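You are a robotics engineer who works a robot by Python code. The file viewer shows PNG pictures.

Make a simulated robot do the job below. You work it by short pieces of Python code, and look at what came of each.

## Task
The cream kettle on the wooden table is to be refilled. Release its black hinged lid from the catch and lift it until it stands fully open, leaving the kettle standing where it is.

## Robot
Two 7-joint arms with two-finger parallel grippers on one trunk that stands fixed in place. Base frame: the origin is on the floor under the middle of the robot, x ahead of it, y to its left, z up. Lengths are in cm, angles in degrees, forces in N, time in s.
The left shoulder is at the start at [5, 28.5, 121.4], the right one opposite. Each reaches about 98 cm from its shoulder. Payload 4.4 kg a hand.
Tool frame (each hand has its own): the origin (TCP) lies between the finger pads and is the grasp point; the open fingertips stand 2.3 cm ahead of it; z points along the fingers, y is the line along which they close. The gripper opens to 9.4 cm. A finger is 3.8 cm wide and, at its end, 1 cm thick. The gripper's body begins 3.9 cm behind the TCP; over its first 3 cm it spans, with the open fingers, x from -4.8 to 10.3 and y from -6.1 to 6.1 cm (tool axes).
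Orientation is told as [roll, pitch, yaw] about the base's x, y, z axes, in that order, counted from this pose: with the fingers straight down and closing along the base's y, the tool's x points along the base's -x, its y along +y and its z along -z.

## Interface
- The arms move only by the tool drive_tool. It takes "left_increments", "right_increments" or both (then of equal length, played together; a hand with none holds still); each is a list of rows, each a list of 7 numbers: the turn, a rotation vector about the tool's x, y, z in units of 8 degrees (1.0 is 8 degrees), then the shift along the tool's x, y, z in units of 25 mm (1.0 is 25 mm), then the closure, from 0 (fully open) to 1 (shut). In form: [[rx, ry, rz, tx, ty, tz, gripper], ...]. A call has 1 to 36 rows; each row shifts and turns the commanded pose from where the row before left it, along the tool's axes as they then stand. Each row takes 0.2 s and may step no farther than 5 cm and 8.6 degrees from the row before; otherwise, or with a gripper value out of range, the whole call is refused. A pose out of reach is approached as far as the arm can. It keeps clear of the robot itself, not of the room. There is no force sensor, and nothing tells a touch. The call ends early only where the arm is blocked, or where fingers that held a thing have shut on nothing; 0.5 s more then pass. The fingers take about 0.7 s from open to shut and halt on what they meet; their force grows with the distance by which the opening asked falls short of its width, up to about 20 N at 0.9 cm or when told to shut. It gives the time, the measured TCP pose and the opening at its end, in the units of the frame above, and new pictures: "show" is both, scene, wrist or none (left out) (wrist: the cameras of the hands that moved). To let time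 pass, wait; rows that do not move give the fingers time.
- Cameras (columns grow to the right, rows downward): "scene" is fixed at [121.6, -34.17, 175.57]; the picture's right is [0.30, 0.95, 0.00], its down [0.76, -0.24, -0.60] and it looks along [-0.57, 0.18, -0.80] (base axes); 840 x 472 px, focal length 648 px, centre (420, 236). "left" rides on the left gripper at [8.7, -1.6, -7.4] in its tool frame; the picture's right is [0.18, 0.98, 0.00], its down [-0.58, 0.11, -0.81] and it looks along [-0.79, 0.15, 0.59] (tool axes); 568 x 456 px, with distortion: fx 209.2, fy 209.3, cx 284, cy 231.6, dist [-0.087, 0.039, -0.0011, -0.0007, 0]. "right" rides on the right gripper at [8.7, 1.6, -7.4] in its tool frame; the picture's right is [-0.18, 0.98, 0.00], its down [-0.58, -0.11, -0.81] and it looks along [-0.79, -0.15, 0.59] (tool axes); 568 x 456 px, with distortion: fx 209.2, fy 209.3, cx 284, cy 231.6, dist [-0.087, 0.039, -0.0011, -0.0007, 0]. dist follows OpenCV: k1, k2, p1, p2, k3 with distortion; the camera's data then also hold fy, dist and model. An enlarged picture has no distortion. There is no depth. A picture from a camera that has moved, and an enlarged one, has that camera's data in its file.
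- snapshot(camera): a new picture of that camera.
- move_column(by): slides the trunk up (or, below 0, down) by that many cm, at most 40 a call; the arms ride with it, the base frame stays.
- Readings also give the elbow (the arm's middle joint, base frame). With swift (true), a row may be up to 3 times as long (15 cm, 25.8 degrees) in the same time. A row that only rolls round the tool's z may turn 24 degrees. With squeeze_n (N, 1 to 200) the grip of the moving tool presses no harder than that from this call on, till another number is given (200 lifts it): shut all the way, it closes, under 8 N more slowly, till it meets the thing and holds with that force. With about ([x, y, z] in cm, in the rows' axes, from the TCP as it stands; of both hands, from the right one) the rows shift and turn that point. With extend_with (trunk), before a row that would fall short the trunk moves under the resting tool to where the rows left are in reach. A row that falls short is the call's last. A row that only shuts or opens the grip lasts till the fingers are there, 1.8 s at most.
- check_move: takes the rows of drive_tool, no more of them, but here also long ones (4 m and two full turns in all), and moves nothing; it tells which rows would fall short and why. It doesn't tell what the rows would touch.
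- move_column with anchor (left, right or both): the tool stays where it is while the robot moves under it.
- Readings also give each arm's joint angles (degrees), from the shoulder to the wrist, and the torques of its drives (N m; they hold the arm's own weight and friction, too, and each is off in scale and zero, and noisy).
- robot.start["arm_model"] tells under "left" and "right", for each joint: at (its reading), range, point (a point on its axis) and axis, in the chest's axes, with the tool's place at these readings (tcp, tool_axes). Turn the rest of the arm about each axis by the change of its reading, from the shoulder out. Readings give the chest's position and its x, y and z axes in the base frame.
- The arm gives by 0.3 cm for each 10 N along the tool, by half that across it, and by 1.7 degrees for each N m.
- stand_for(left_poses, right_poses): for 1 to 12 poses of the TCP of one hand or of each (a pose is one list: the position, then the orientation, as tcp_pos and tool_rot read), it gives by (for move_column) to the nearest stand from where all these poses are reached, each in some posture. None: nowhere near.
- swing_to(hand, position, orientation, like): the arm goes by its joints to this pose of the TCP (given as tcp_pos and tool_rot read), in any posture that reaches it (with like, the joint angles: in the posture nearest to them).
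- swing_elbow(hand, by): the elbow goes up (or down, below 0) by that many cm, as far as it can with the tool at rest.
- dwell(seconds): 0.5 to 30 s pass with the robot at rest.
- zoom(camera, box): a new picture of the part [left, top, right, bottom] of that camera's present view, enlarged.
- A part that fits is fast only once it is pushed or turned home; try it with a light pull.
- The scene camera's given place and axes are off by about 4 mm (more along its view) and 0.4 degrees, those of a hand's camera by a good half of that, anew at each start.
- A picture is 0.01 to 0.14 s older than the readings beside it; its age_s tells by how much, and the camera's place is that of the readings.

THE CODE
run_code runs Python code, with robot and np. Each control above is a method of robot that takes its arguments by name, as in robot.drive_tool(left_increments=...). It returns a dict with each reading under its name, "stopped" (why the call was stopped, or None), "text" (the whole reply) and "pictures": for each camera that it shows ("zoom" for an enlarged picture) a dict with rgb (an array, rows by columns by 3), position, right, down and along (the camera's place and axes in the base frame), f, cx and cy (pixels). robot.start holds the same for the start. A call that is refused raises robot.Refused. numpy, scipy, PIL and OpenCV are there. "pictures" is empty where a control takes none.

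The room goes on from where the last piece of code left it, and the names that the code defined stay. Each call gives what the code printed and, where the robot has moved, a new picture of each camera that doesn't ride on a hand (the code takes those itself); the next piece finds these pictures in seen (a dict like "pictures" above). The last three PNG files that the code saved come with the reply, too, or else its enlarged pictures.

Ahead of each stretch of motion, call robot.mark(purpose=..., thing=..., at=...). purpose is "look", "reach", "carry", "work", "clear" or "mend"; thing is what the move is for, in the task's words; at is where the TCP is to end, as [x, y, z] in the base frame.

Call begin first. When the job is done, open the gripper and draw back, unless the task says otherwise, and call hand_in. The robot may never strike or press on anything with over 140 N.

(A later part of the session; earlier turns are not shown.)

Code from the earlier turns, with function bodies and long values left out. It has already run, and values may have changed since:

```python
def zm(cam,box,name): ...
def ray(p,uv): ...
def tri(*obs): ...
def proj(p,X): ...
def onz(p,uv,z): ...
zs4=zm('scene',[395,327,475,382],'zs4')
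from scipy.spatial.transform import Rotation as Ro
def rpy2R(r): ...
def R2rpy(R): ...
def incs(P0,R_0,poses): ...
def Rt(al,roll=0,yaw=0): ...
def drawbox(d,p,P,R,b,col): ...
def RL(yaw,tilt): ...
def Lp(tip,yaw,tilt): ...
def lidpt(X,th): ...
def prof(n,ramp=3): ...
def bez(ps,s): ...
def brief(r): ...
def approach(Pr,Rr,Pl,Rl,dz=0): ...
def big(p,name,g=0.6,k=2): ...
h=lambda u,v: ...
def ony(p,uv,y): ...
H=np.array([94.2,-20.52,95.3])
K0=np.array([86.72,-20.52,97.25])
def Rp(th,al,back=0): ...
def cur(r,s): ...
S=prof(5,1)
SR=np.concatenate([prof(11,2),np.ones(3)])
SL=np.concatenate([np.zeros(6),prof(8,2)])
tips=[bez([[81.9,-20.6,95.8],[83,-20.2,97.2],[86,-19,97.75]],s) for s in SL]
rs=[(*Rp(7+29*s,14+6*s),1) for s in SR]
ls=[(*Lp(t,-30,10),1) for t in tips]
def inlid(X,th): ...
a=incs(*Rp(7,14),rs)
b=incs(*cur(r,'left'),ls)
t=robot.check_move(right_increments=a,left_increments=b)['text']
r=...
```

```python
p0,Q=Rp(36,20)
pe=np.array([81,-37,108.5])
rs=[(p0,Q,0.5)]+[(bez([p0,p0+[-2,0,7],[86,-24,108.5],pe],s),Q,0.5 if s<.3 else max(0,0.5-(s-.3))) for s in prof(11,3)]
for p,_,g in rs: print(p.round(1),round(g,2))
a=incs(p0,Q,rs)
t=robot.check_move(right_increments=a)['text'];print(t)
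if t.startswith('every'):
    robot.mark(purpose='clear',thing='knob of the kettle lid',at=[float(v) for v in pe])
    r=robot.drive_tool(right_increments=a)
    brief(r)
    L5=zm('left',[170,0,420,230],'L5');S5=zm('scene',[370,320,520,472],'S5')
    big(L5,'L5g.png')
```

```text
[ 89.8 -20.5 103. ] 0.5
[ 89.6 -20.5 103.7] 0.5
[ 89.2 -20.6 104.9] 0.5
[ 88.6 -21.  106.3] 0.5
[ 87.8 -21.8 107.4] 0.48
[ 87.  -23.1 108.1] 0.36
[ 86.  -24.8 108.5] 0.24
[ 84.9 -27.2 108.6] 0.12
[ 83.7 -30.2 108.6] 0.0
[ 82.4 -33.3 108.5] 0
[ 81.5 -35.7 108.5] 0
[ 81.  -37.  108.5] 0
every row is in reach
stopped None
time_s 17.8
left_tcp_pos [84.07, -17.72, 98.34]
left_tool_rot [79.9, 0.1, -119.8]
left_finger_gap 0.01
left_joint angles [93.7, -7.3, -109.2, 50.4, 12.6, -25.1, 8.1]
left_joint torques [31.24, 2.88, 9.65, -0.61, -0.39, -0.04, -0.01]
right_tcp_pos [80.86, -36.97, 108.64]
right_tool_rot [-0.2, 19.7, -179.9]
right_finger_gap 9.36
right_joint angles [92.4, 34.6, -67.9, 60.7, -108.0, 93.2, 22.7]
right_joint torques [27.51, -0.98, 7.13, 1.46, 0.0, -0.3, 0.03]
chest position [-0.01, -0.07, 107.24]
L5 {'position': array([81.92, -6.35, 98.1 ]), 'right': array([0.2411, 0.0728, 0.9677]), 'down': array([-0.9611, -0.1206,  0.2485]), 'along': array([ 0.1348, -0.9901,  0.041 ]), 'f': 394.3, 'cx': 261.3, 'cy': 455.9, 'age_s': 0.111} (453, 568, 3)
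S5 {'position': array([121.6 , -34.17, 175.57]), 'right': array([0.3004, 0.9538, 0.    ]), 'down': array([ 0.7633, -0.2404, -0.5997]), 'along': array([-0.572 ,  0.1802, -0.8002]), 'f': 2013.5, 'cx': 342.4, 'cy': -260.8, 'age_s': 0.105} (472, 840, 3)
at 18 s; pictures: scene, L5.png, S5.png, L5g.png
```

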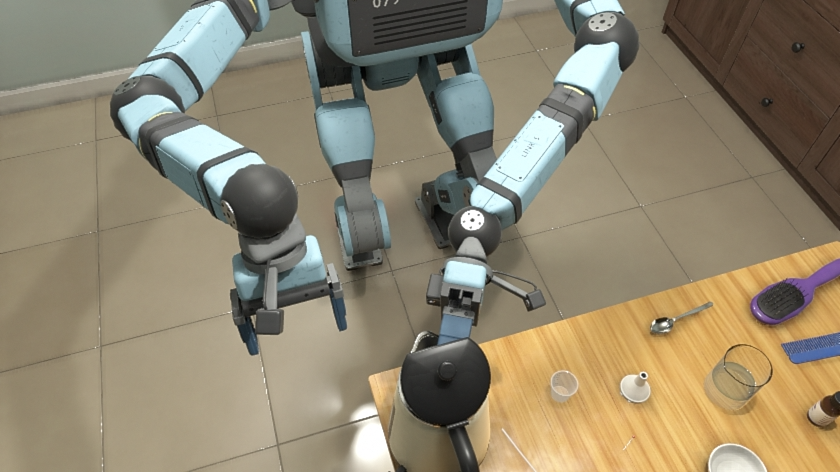

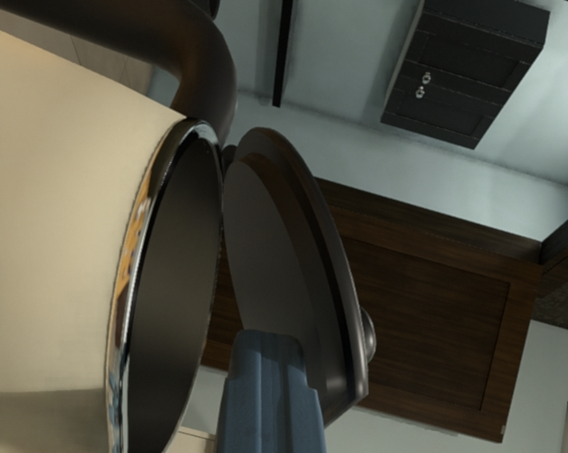

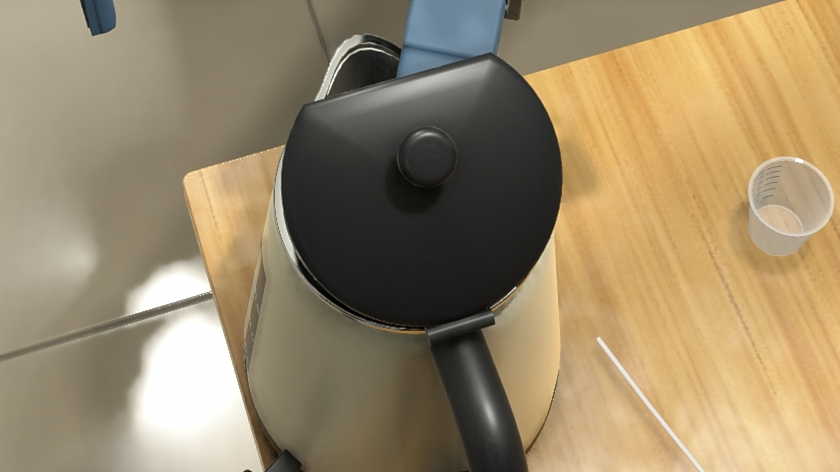

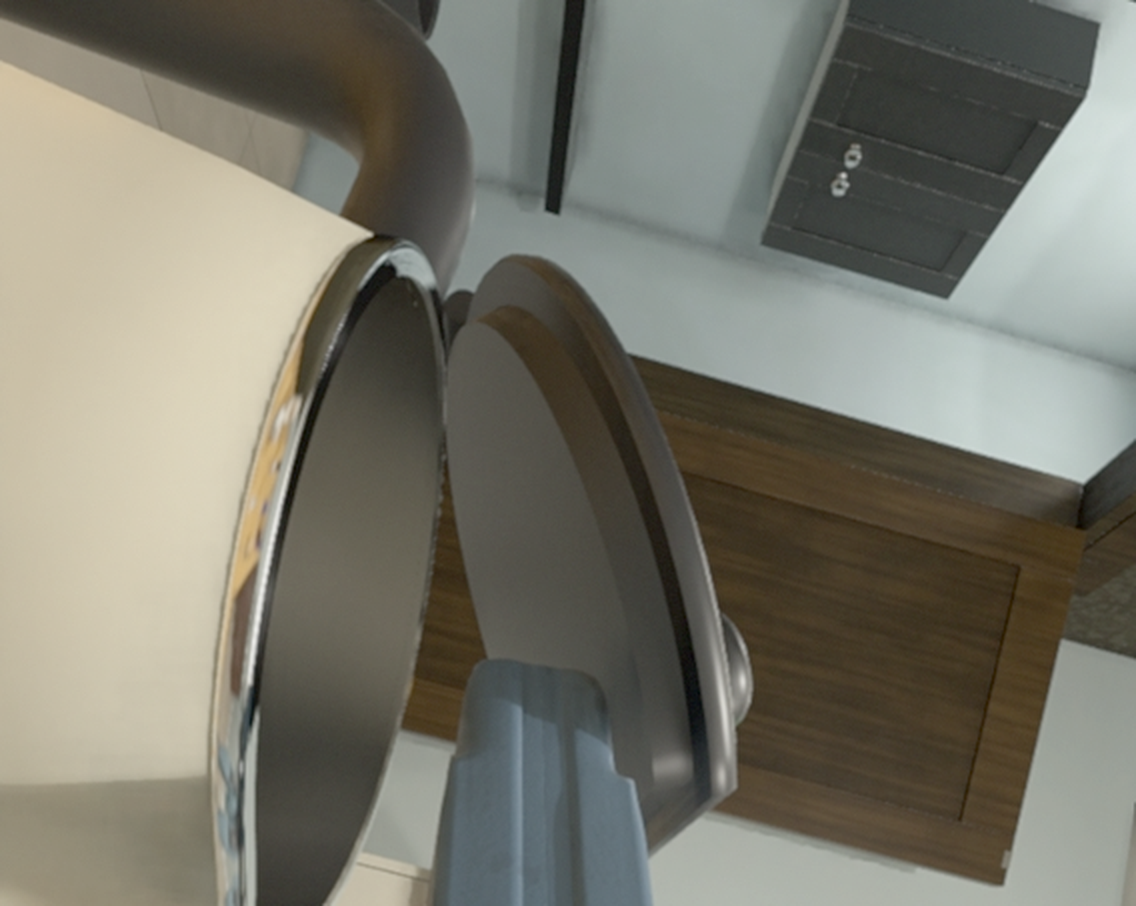

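```python
from scipy.optimize import brentq,minimize_scalar
def theta_for(p,R,off=1.0):
    return max(brentq(lambda th: inlid(p+R@[1.85,y,2.2],th)[2]-(H[2]-off),0,150) for y in (.8,-.8))
# lid angle from the scene camera: +y front corner
C0=onz(zs4,(640,160),95.1)
def ang_scene(p,uv,X=C0): 
    o=minimize_scalar(lambda th: np.linalg.norm(proj(p,lidpt(X,th))-uv),bounds=(0,140),method='bounded');return round(o.x,1),round(o.fun,1)
print(theta_for(*cur(r,'left')),ang_scene(S5,(427,156),np.array([86.8,-20.45,97.4])))
ls=[(*Lp(bez([[86,-19,97.75],[87.8,-19,101.0],[91.1,-18.7,100.9]],s),-30+2*s,10-4*s),1) for s in prof(10,2)]
print([round(theta_for(p,R)) for p,R,_ in ls])
b=incs(*cur(r,'left'),ls)
t=robot.check_move(left_increments=b)['text'];print(t)
if t.startswith('every'):
    robot.mark(purpose='work',thing='kettle lid, lifted open',at=[float(v) for v in ls[-1][0]])
    r=robot.drive_tool(left_increments=b)
    brief(r);print(ls[-1][0],theta_for(*cur(r,'left')))
    L6=zm('left',[150,40,400,270],'L6');S6=zm('scene',[370,320,520,472],'S6')
    big(L6,'L6g.png')
```

```text
32.729272385053484 (np.float64(34.8), np.float64(0.4))
[34, 39, 45, 50, 55, 61, 66, 72, 77, 79]
every row is in reach
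stopped None
time_s 20.0
left_tcp_pos [89.08, -17.74, 100.96]
left_tool_rot [83.7, 0.4, -118.3]
left_finger_gap 0.01
left_joint angles [91.7, -14.4, -107.8, 31.4, 11.6, -16.1, 6.5]
left_joint torques [33.21, 2.91, 6.09, -0.98, -0.51, -0.14, 0.03]
right_tcp_pos [80.91, -36.92, 108.62]
right_tool_rot [-0.2, 19.6, -180.0]
right_finger_gap 9.36
right_joint angles [92.5, 34.5, -67.9, 60.6, -108.0, 93.3, 22.7]
right_joint torques [27.87, -0.51, 6.95, 1.8, 0.02, -0.34, 0.08]
chest position [-0.0, -0.06, 107.24]
[ 89.08034536 -17.62613058 101.14041547] 78.88746322166601
L6 {'position': array([ 86.69,  -6.7 , 100.31]), 'right': array([0.1795, 0.1047, 0.9782]), 'down': array([-0.9715, -0.1374,  0.193 ]), 'along': array([ 0.1546, -0.985 ,  0.0771]), 'f': 394.6, 'cx': 300.8, 'cy': 378.1, 'age_s': 0.096} (453, 568, 3)
S6 {'position': array([121.6 , -34.17, 175.57]), 'right': array([0.3004, 0.9538, 0.    ]), 'down': array([ 0.7633, -0.2404, -0.5997]), 'along': array([-0.572 ,  0.1802, -0.8002]), 'f': 2013.5, 'cx': 342.4, 'cy': -260.8, 'age_s': 0.09} (472, 840, 3)
at 20 s; pictures: scene, L6.png, S6.png, L6g.png
```

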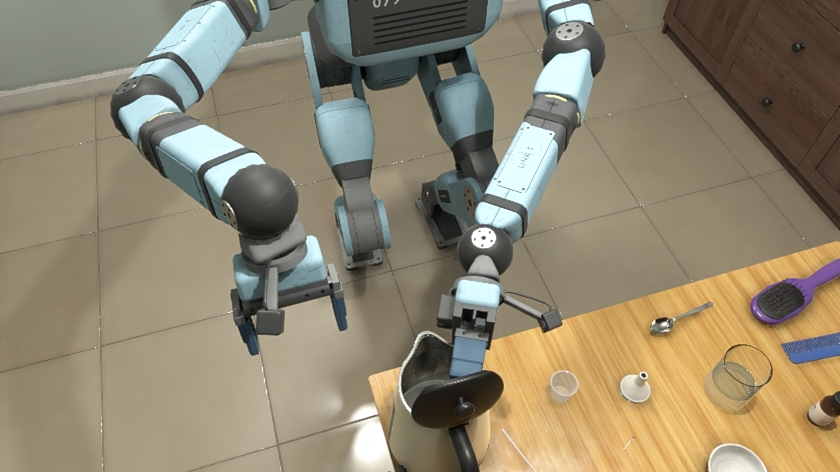

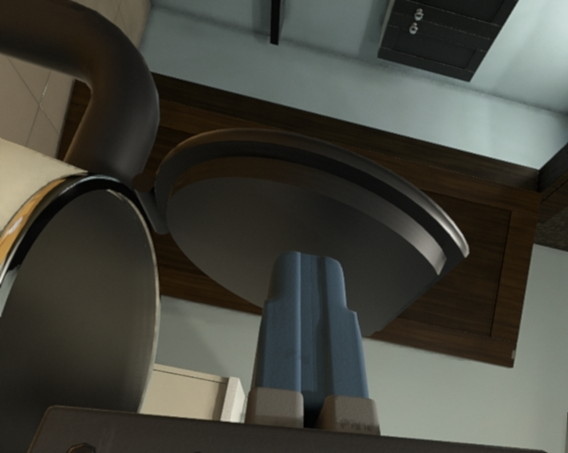

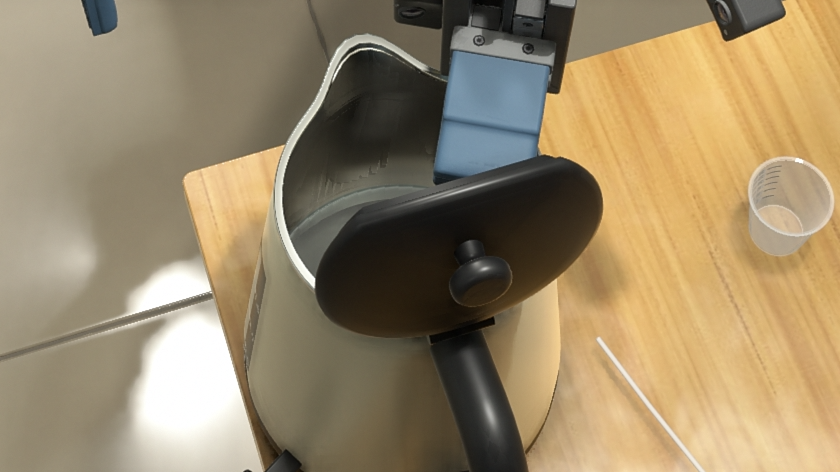

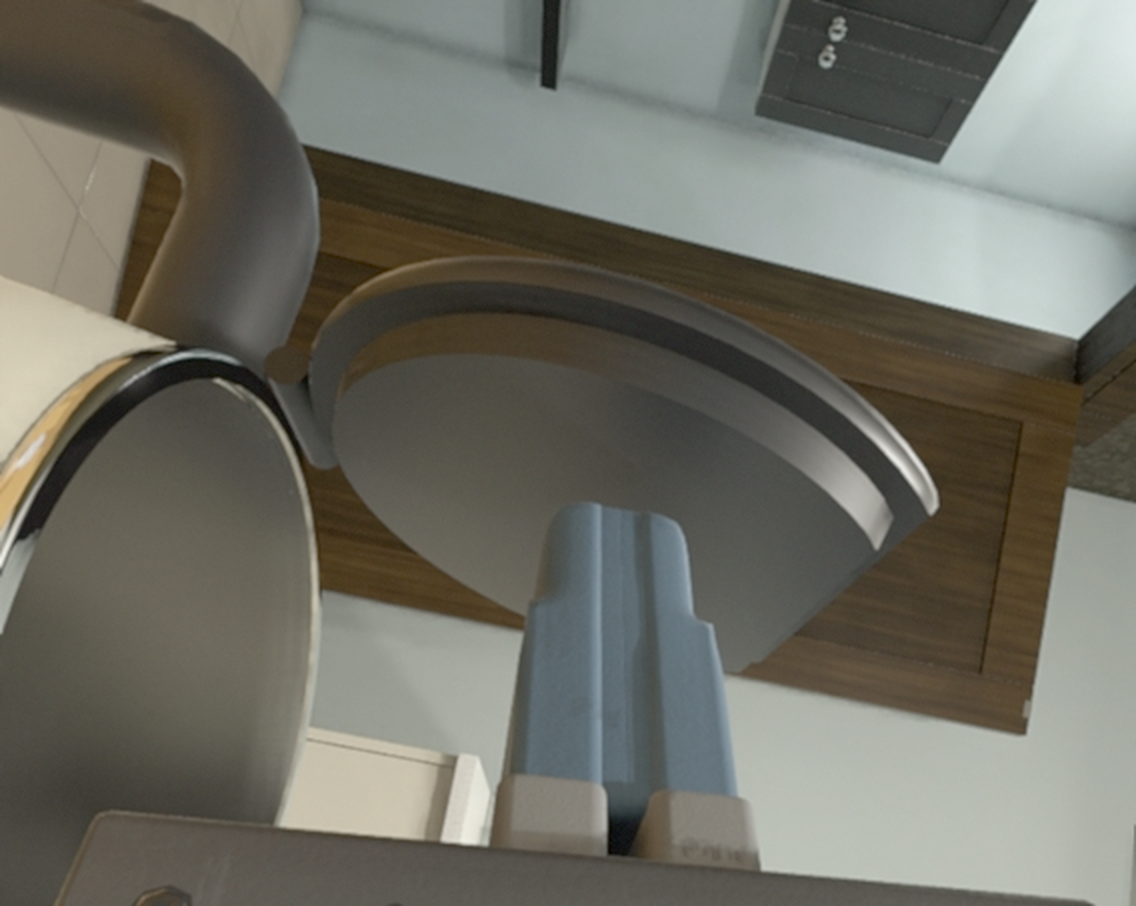

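```python
KS=np.array([86.8,-20.45,97.4])
print(ang_scene(S6,(480.5,281),KS))
ls=[(*Lp(bez([[91.1,-18.8,100.75],[92.8,-18.4,100.5]],s),-28+.2*s,6-2*s),1) for s in prof(5,1)]
print([round(theta_for(p,R)) for p,R,_ in ls])
b=incs(*cur(r,'left'),ls)
t=robot.check_move(left_increments=b)['text'];print(t)
if t.startswith('every'):
    robot.mark(purpose='work',thing='kettle lid, lifted open',at=[float(v) for v in ls[-1][0]])
    r=robot.drive_tool(left_increments=b)
    brief(r);print(ls[-1][0],theta_for(*cur(r,'left')))
    L7=zm('left',[150,40,400,270],'L7');S7=zm('scene',[370,320,520,472],'S7')
    big(L7,'L7g.png')
```

```text
(np.float64(83.5), np.float64(1.3))
[81, 84, 88, 92, 94]
every row is in reach
stopped None
time_s 21.5
left_tcp_pos [90.61, -17.52, 101.0]
left_tool_rot [86.2, 0.0, -117.7]
left_finger_gap 0.01
left_joint angles [88.4, -17.9, -102.9, 21.8, 0.5, -11.7, 11.5]
left_joint torques [31.63, 3.16, 5.64, -0.81, -0.4, -0.45, -0.04]
right_tcp_pos [80.9, -36.94, 108.65]
right_tool_rot [-0.2, 19.6, -180.0]
right_finger_gap 9.36
right_joint angles [92.5, 34.5, -67.9, 60.5, -108.0, 93.2, 22.7]
right_joint torques [27.5, -0.8, 6.62, 2.35, -0.06, -0.38, 0.13]
chest position [-0.04, -0.05, 107.24]
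[ 90.77041979 -17.32992374 100.66043989] 92.35573538765541
L7 {'position': array([88.21, -6.4 , 99.74]), 'right': array([0.1414, 0.1335, 0.9809]), 'down': array([-0.9764, -0.1447,  0.1604]), 'along': array([ 0.1634, -0.9804,  0.1098]), 'f': 394.6, 'cx': 300.8, 'cy': 378.1, 'age_s': 0.113} (453, 568, 3)
S7 {'position': array([121.6 , -34.17, 175.57]), 'right': array([0.3004, 0.9538, 0.    ]), 'down': array([ 0.7633, -0.2404, -0.5997]), 'along': array([-0.572 ,  0.1802, -0.8002]), 'f': 2013.5, 'cx': 342.4, 'cy': -260.8, 'age_s': 0.108} (472, 840, 3)
at 21 s; pictures: scene, L7.png, S7.png, L7g.png
```

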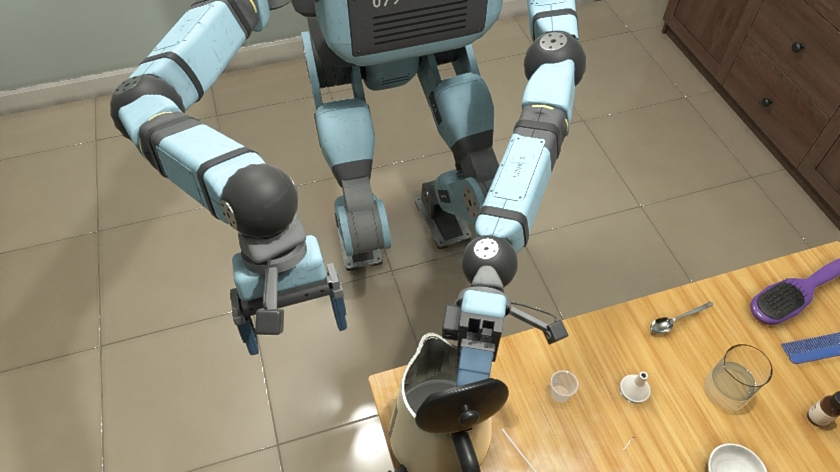

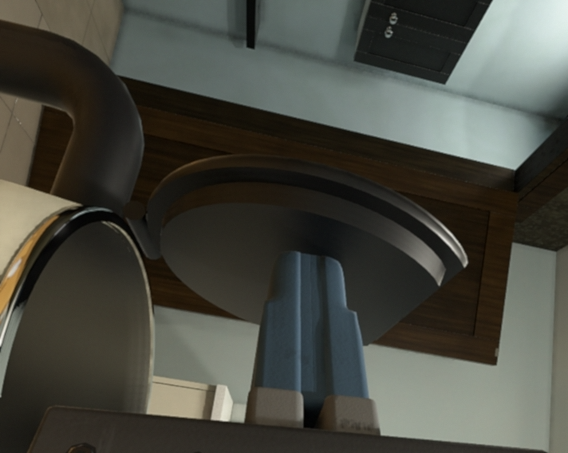

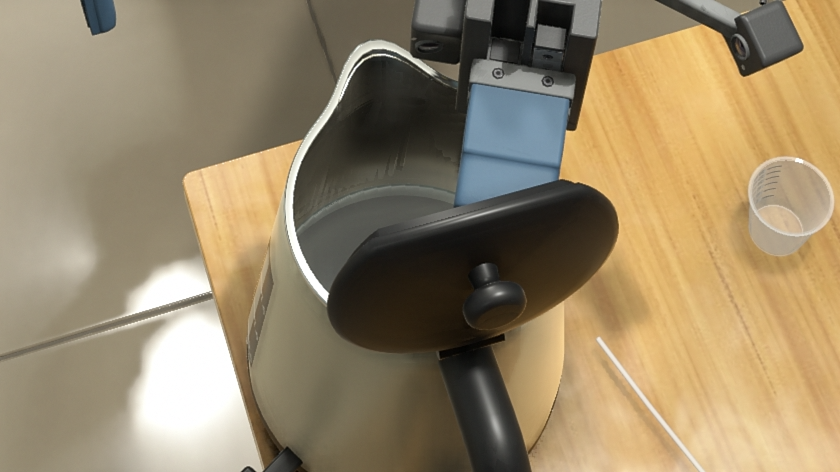

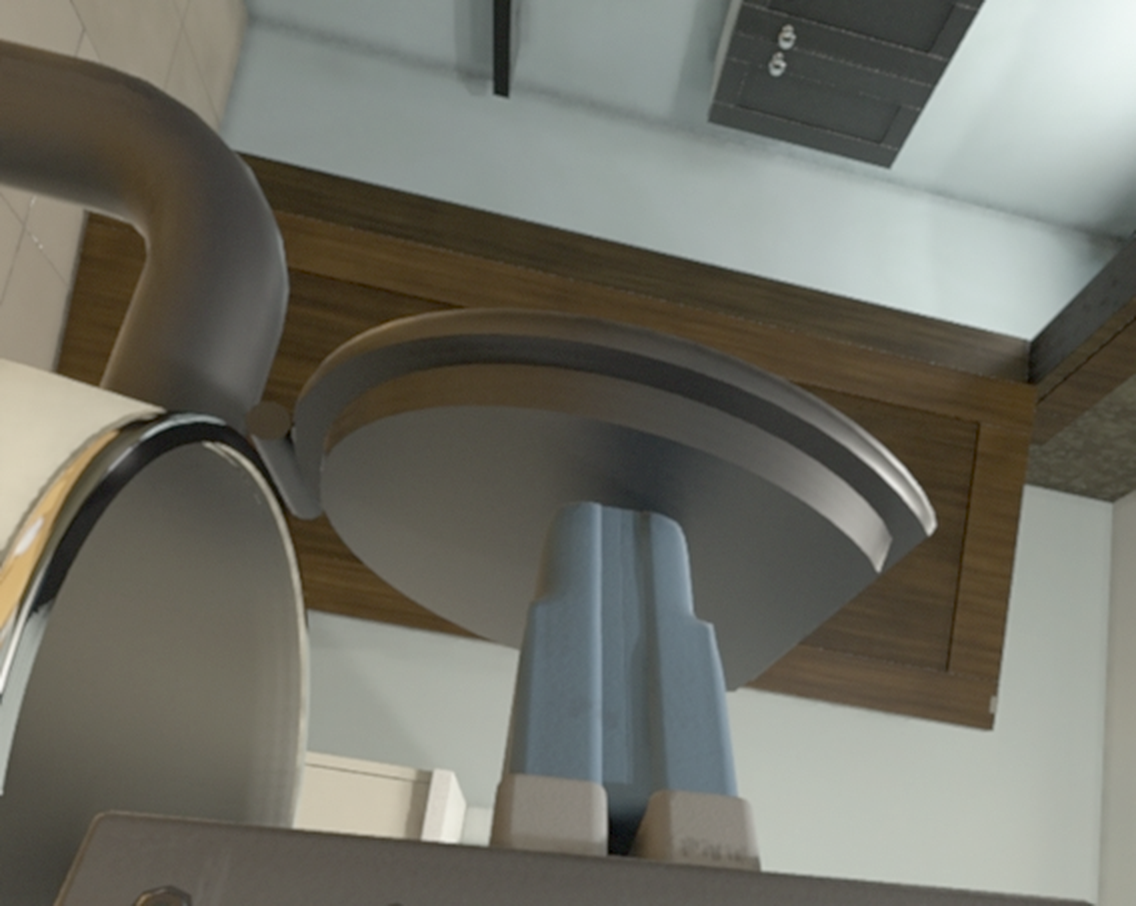

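```python
p0,Q=cur(r,'left')
offs=[[-.2,-.05,-.02],[-.45,-.11,-.05],[-.7,-.17,-.08],[-.95,-.23,-.1],[-1.2,-.28,-.12],[-1.5,-.3,-.12],[-2.1,-.2,-.1],[-2.8,0,0],[-3.2,.15,0]]
b=incs(p0,Q,[(p0+o,Q,1) for o in offs])
t=robot.check_move(left_increments=b)['text'];print(t)
if t.startswith('every'):
    robot.mark(purpose='mend',thing='kettle, eased back flat',at=[float(v) for v in p0+offs[-1]])
    r=robot.drive_tool(left_increments=b)
    brief(r);print(theta_for(*cur(r,'left')))
    L8=zm('left',[150,40,400,270],'L8');S8=zm('scene',[370,320,520,472],'S8')
    big(L8,'L8g.png')
```

```text
every row is in reach
stopped None
time_s 23.7
left_tcp_pos [87.47, -17.16, 100.86]
left_tool_rot [86.2, -0.1, -117.6]
left_finger_gap 0.01
left_joint angles [90.8, -10.2, -103.9, 40.3, 0.8, -22.2, 12.9]
left_joint torques [32.46, 1.67, 8.78, 0.05, -0.47, -0.12, 0.11]
right_tcp_pos [80.82, -36.98, 108.51]
right_tool_rot [-0.2, 19.6, -180.0]
right_finger_gap 9.36
right_joint angles [92.4, 34.5, -68.0, 60.5, -108.0, 93.2, 22.7]
right_joint torques [27.42, -1.06, 7.25, 2.05, 0.0, -0.32, 0.1]
chest position [-0.01, -0.05, 107.29]
65.84933137948519
L8 {'position': array([85.1 , -6.05, 99.78]), 'right': array([0.1436, 0.1334, 0.9806]), 'down': array([-0.9759, -0.1457,  0.1627]), 'along': array([ 0.1645, -0.9803,  0.1093]), 'f': 394.6, 'cx': 300.8, 'cy': 378.1, 'age_s': 0.115} (453, 568, 3)
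S8 {'position': array([121.6 , -34.17, 175.57]), 'right': array([0.3004, 0.9538, 0.    ]), 'down': array([ 0.7633, -0.2404, -0.5997]), 'along': array([-0.572 ,  0.1802, -0.8002]), 'f': 2013.5, 'cx': 342.4, 'cy': -260.8, 'age_s': 0.109} (472, 840, 3)
at 24 s; pictures: scene, L8.png, S8.png, L8g.png
```

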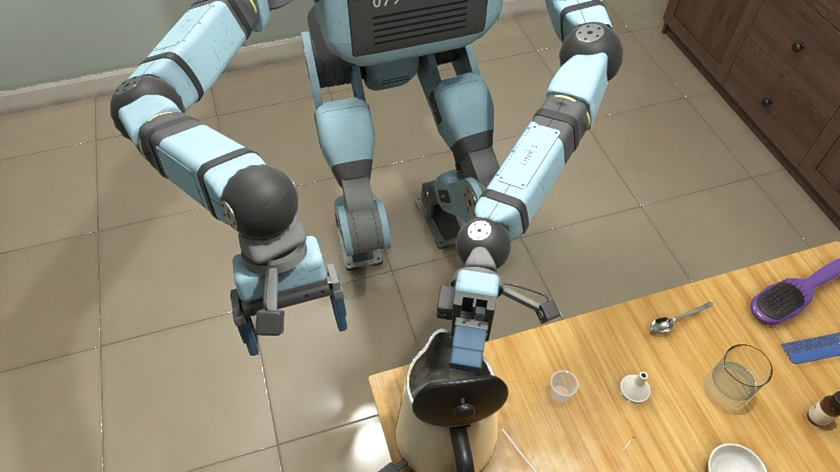

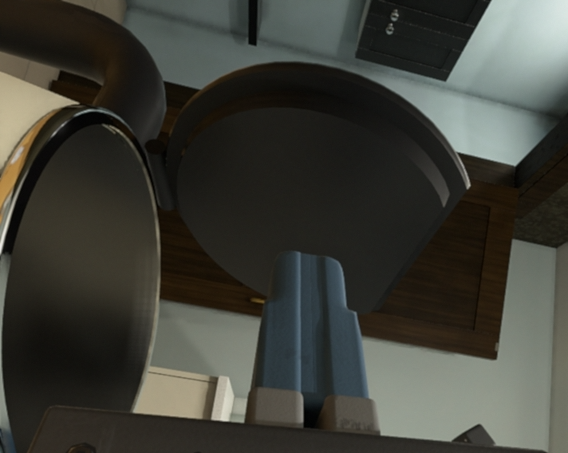

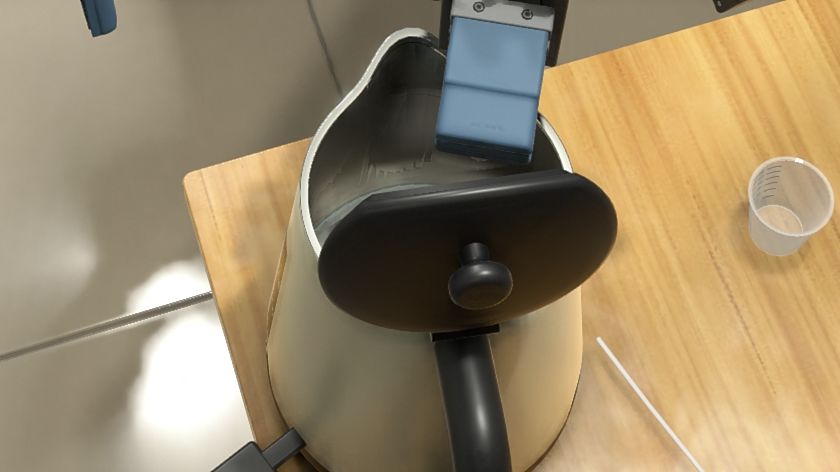

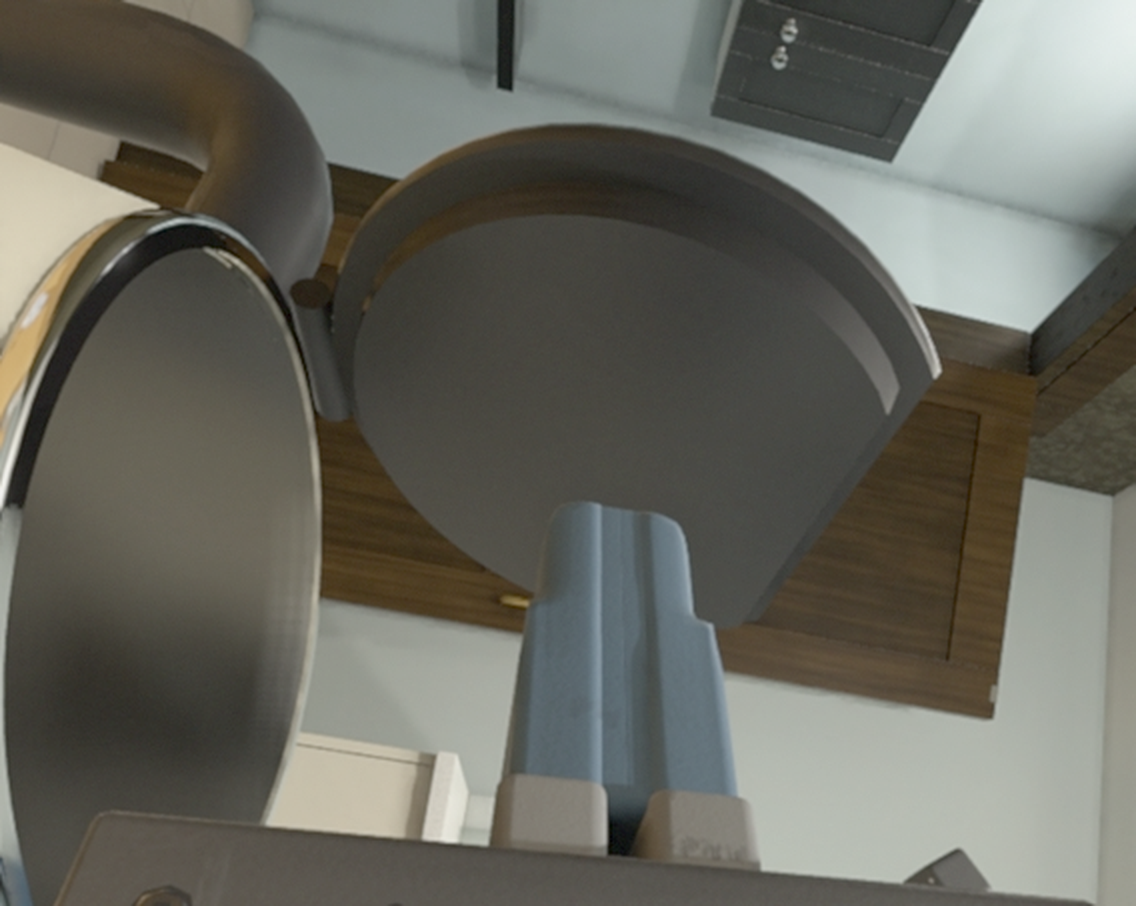

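```python
print('spout before',onz(S6,(361,35),94.9),'after',onz(S8,(412,28),94.9))
print('hinge before',onz(S6,(430,339),95.43),onz(S6,(494,321),95.43),'after',onz(S8,(432,337),95.43),onz(S8,(499,329),95.43))
S9=zm('scene',[385,322,520,440],'S9')
s=robot.snapshot(camera='right');big(s['pictures']['right'],'r9.png',0.8)
s=robot.snapshot(camera='left');big(s['pictures']['left'],'l9.png',0.8)
```

```text
spout before [ 80.09 -20.21  94.9 ] after [ 80.44 -17.9   94.9 ]
hinge before [ 94.46 -21.88  95.43] [ 94.53 -19.14  95.43] after [ 94.4  -21.78  95.43] [ 94.91 -19.06  95.43]
S9 {'position': array([121.6 , -34.17, 175.57]), 'right': array([0.3004, 0.9538, 0.    ]), 'down': array([ 0.7633, -0.2404, -0.5997]), 'along': array([-0.572 ,  0.1802, -0.8002]), 'f': 2593.6, 'cx': 290.0, 'cy': -344.0, 'age_s': 0.109} (472, 840, 3)
at 24 s; pictures: S9.png, r9.png, l9.png
```

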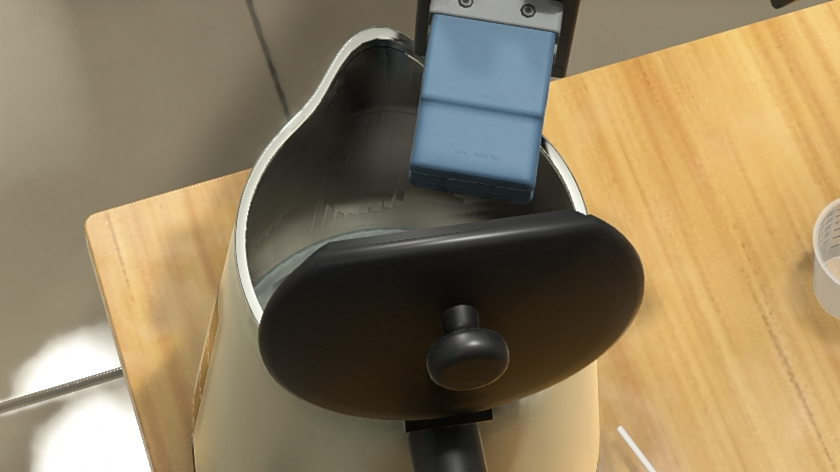

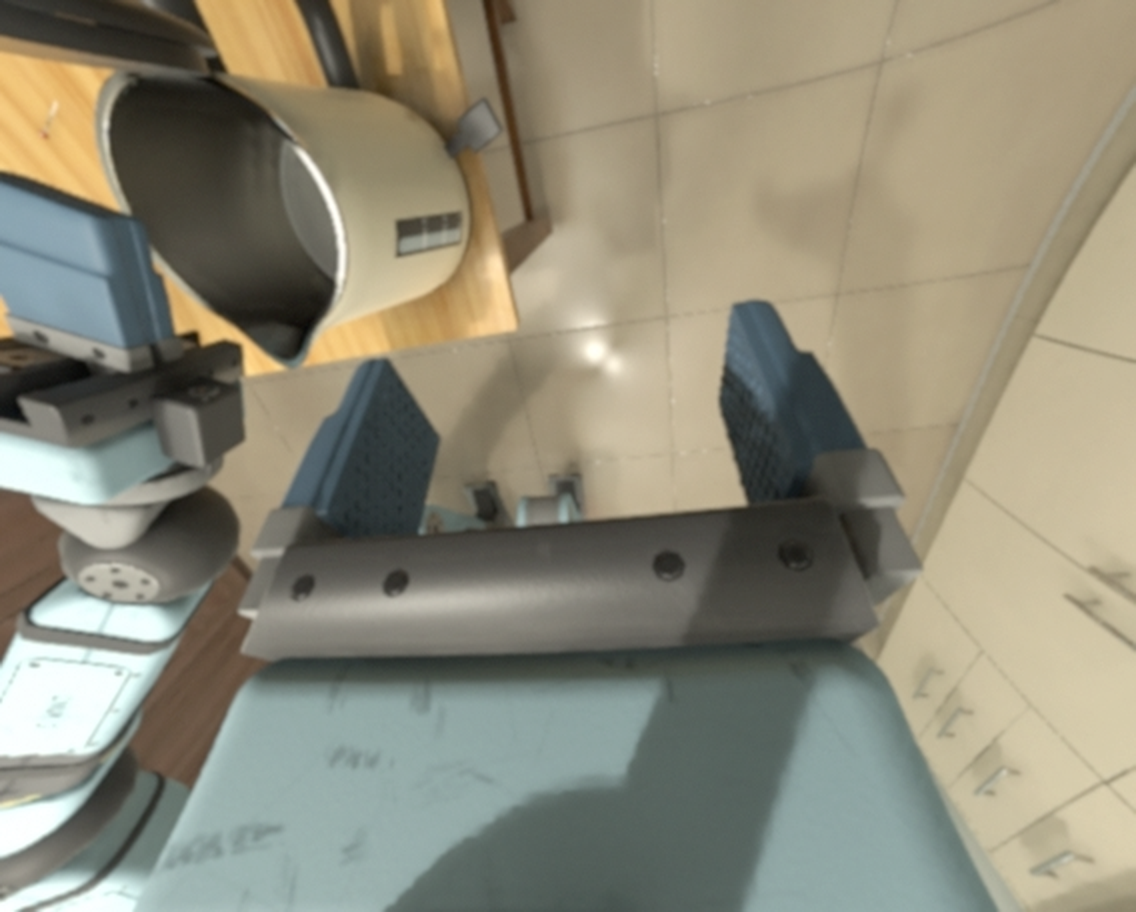

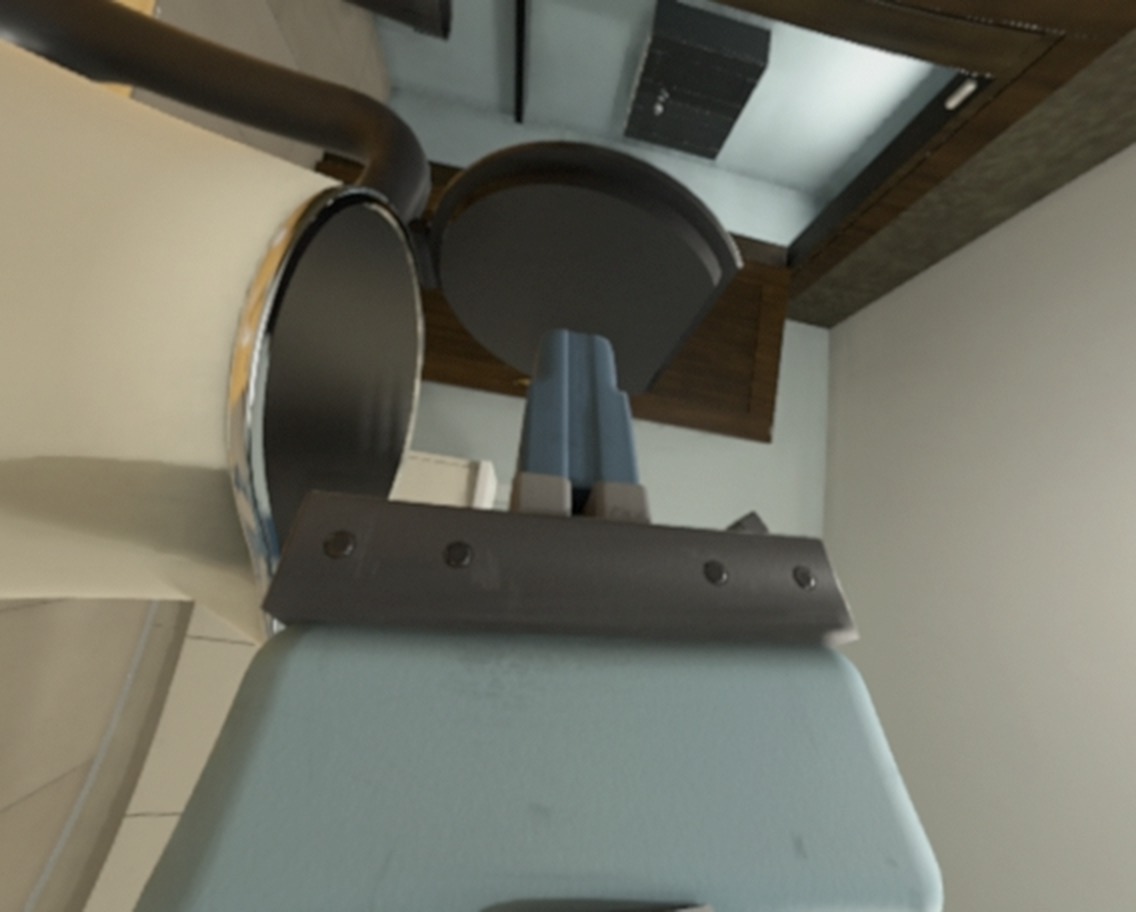

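```python
p0,Q=cur(r,'left');pe=np.array([72,-5,106.])
ls=[(bez([p0,p0+[-6,4,3.5],pe],s),Q,float(np.clip(1-(s-.35)/.55,0,1))) for s in prof(9,2)]
b=incs(p0,Q,ls)
t=robot.check_move(left_increments=b)['text'];print(t)
if t.startswith('every'):
    robot.mark(purpose='clear',thing='kettle lid',at=[float(v) for v in pe])
    r=robot.drive_tool(left_increments=b,squeeze_n=200)
    brief(r)
    S10=zm('scene',[370,320,520,472],'S10')
    L10=zm('left',[60,0,380,230],'L10');big(L10,'L10g.png',0.8)
    print(np.abs(S10['rgb'][190:330,330:610].astype(float)-S8['rgb'][190:330,330:610]).mean())
```

```text
every row is in reach
stopped None
time_s 26.0
left_tcp_pos [72.06, -5.08, 106.12]
left_tool_rot [86.3, 0.0, -117.2]
left_finger_gap 9.37
left_joint angles [100.5, 18.0, -103.8, 94.1, 4.1, -46.8, 11.7]
left_joint torques [26.95, 2.12, 12.95, 0.06, -0.81, -0.22, -0.03]
right_tcp_pos [80.83, -36.96, 108.51]
right_tool_rot [-0.2, 19.6, -180.0]
right_finger_gap 9.36
right_joint angles [91.7, 34.3, -66.5, 60.6, -109.1, 93.8, 22.5]
right_joint torques [27.92, -0.67, 6.89, 1.7, -0.01, -0.34, 0.11]
chest position [-0.05, -0.07, 107.43]
S10 {'position': array([121.6 , -34.17, 175.57]), 'right': array([0.3004, 0.9538, 0.    ]), 'down': array([ 0.7633, -0.2404, -0.5997]), 'along': array([-0.572 ,  0.1802, -0.8002]), 'f': 2013.5, 'cx': 342.4, 'cy': -260.8, 'age_s': 0.111} (472, 840, 3)
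L10 {'position': array([ 69.51,   5.98, 104.91]), 'right': array([0.1417, 0.1346, 0.9807]), 'down': array([-0.9753, -0.1507,  0.1617]), 'along': array([ 0.1695, -0.9794,  0.11  ]), 'f': 354.8, 'cx': 398.0, 'cy': 432.2, 'age_s': 0.116} (453, 568, 3)
2.749863945578231
at 26 s; pictures: scene, S10.png, L10.png, L10g.png
```

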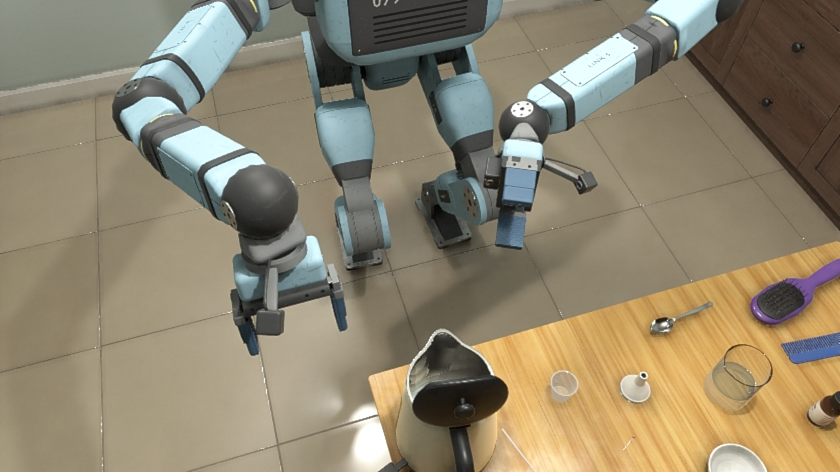

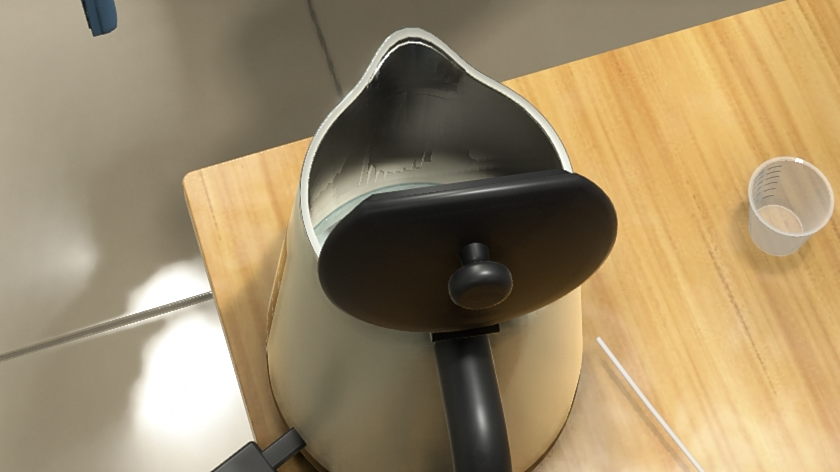

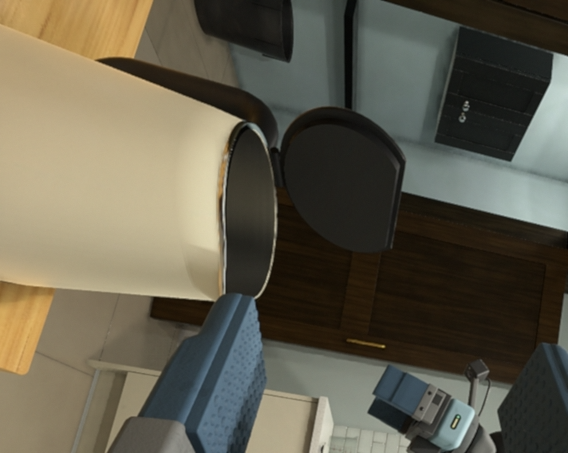

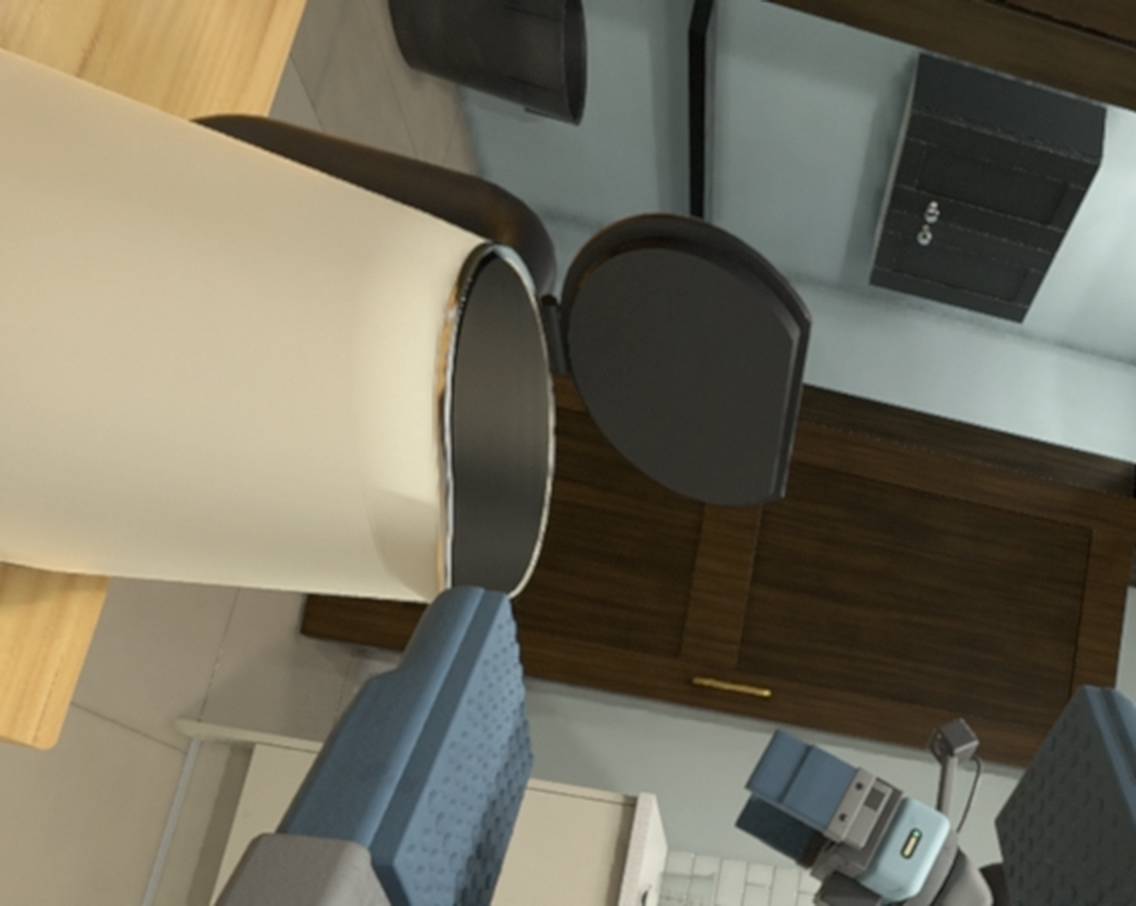

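```python
def kp(X,th): return H+[.16,.09,0]+Ro.from_euler('z',-9,degrees=True).apply(lidpt(X,th)-H)
o=minimize_scalar(lambda th: np.linalg.norm(proj(S10,kp(KS,th))-[480.5,285]),bounds=(0,140),method='bounded');print(o.x,o.fun)
R10=zm('right',[100,0,290,190],'R10');big(R10,'R10g.png',0.8)
L11=zm('left',[0,40,200,230],'L11')
```

```text
83.42808524974146 0.0810697367784766
R10 {'position': array([ 86.56, -38.67, 118.46]), 'right': array([-0.1686, -0.9836, -0.0633]), 'down': array([-0.8179,  0.1039,  0.5659]), 'along': array([-0.5501,  0.1472, -0.8221]), 'f': 473.5, 'cx': 494.3, 'cy': 547.3, 'age_s': 0.116} (453, 568, 3)
L11 {'position': array([ 69.51,   5.98, 104.91]), 'right': array([0.1417, 0.1346, 0.9807]), 'down': array([-0.9753, -0.1507,  0.1617]), 'along': array([ 0.1695, -0.9794,  0.11  ]), 'f': 475.8, 'cx': 710.5, 'cy': 455.7, 'age_s': 0.116} (453, 568, 3)
at 26 s; pictures: R10.png, R10g.png, L11.png
```

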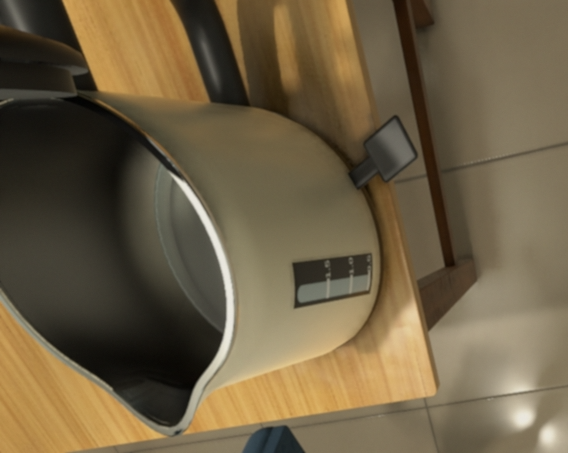

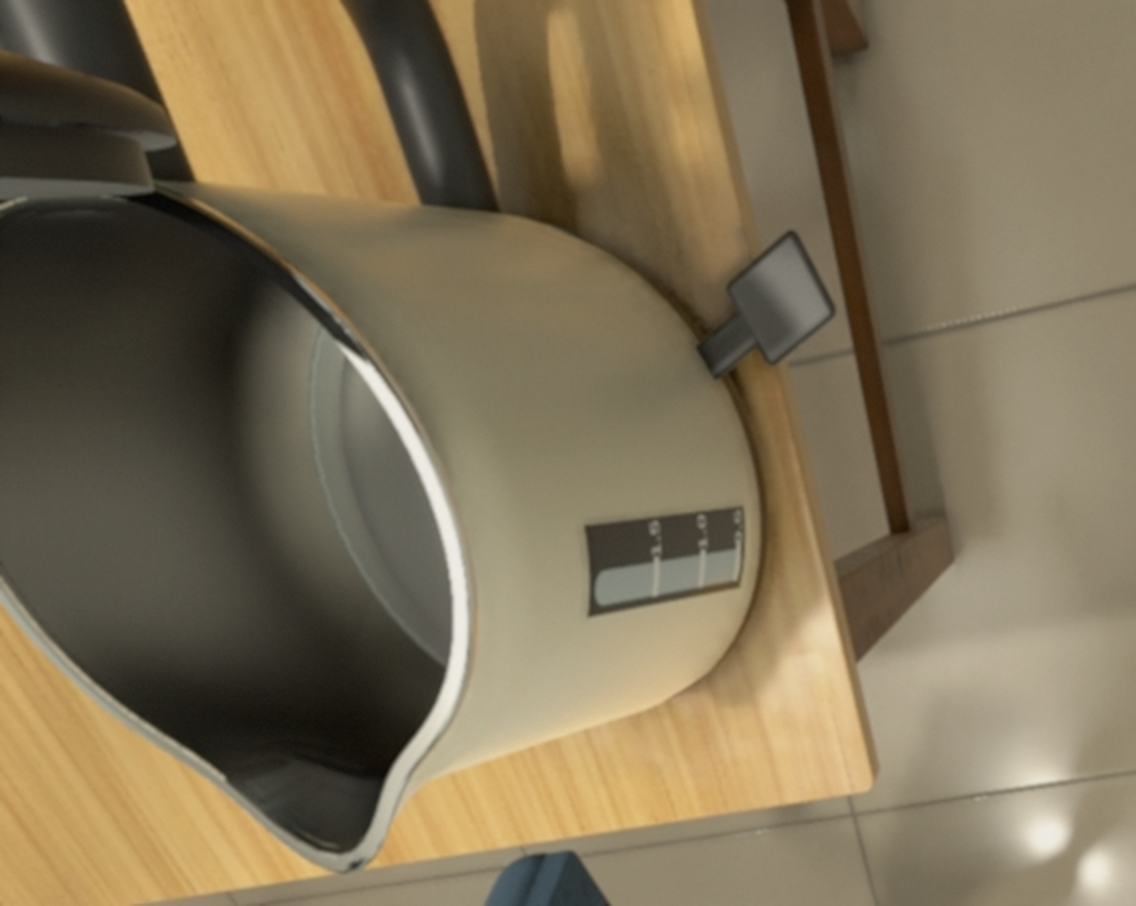

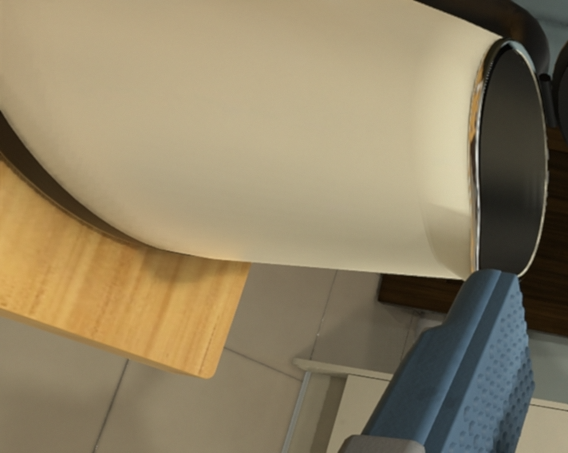

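Request:
hand_in()

```text
Handed in.
```

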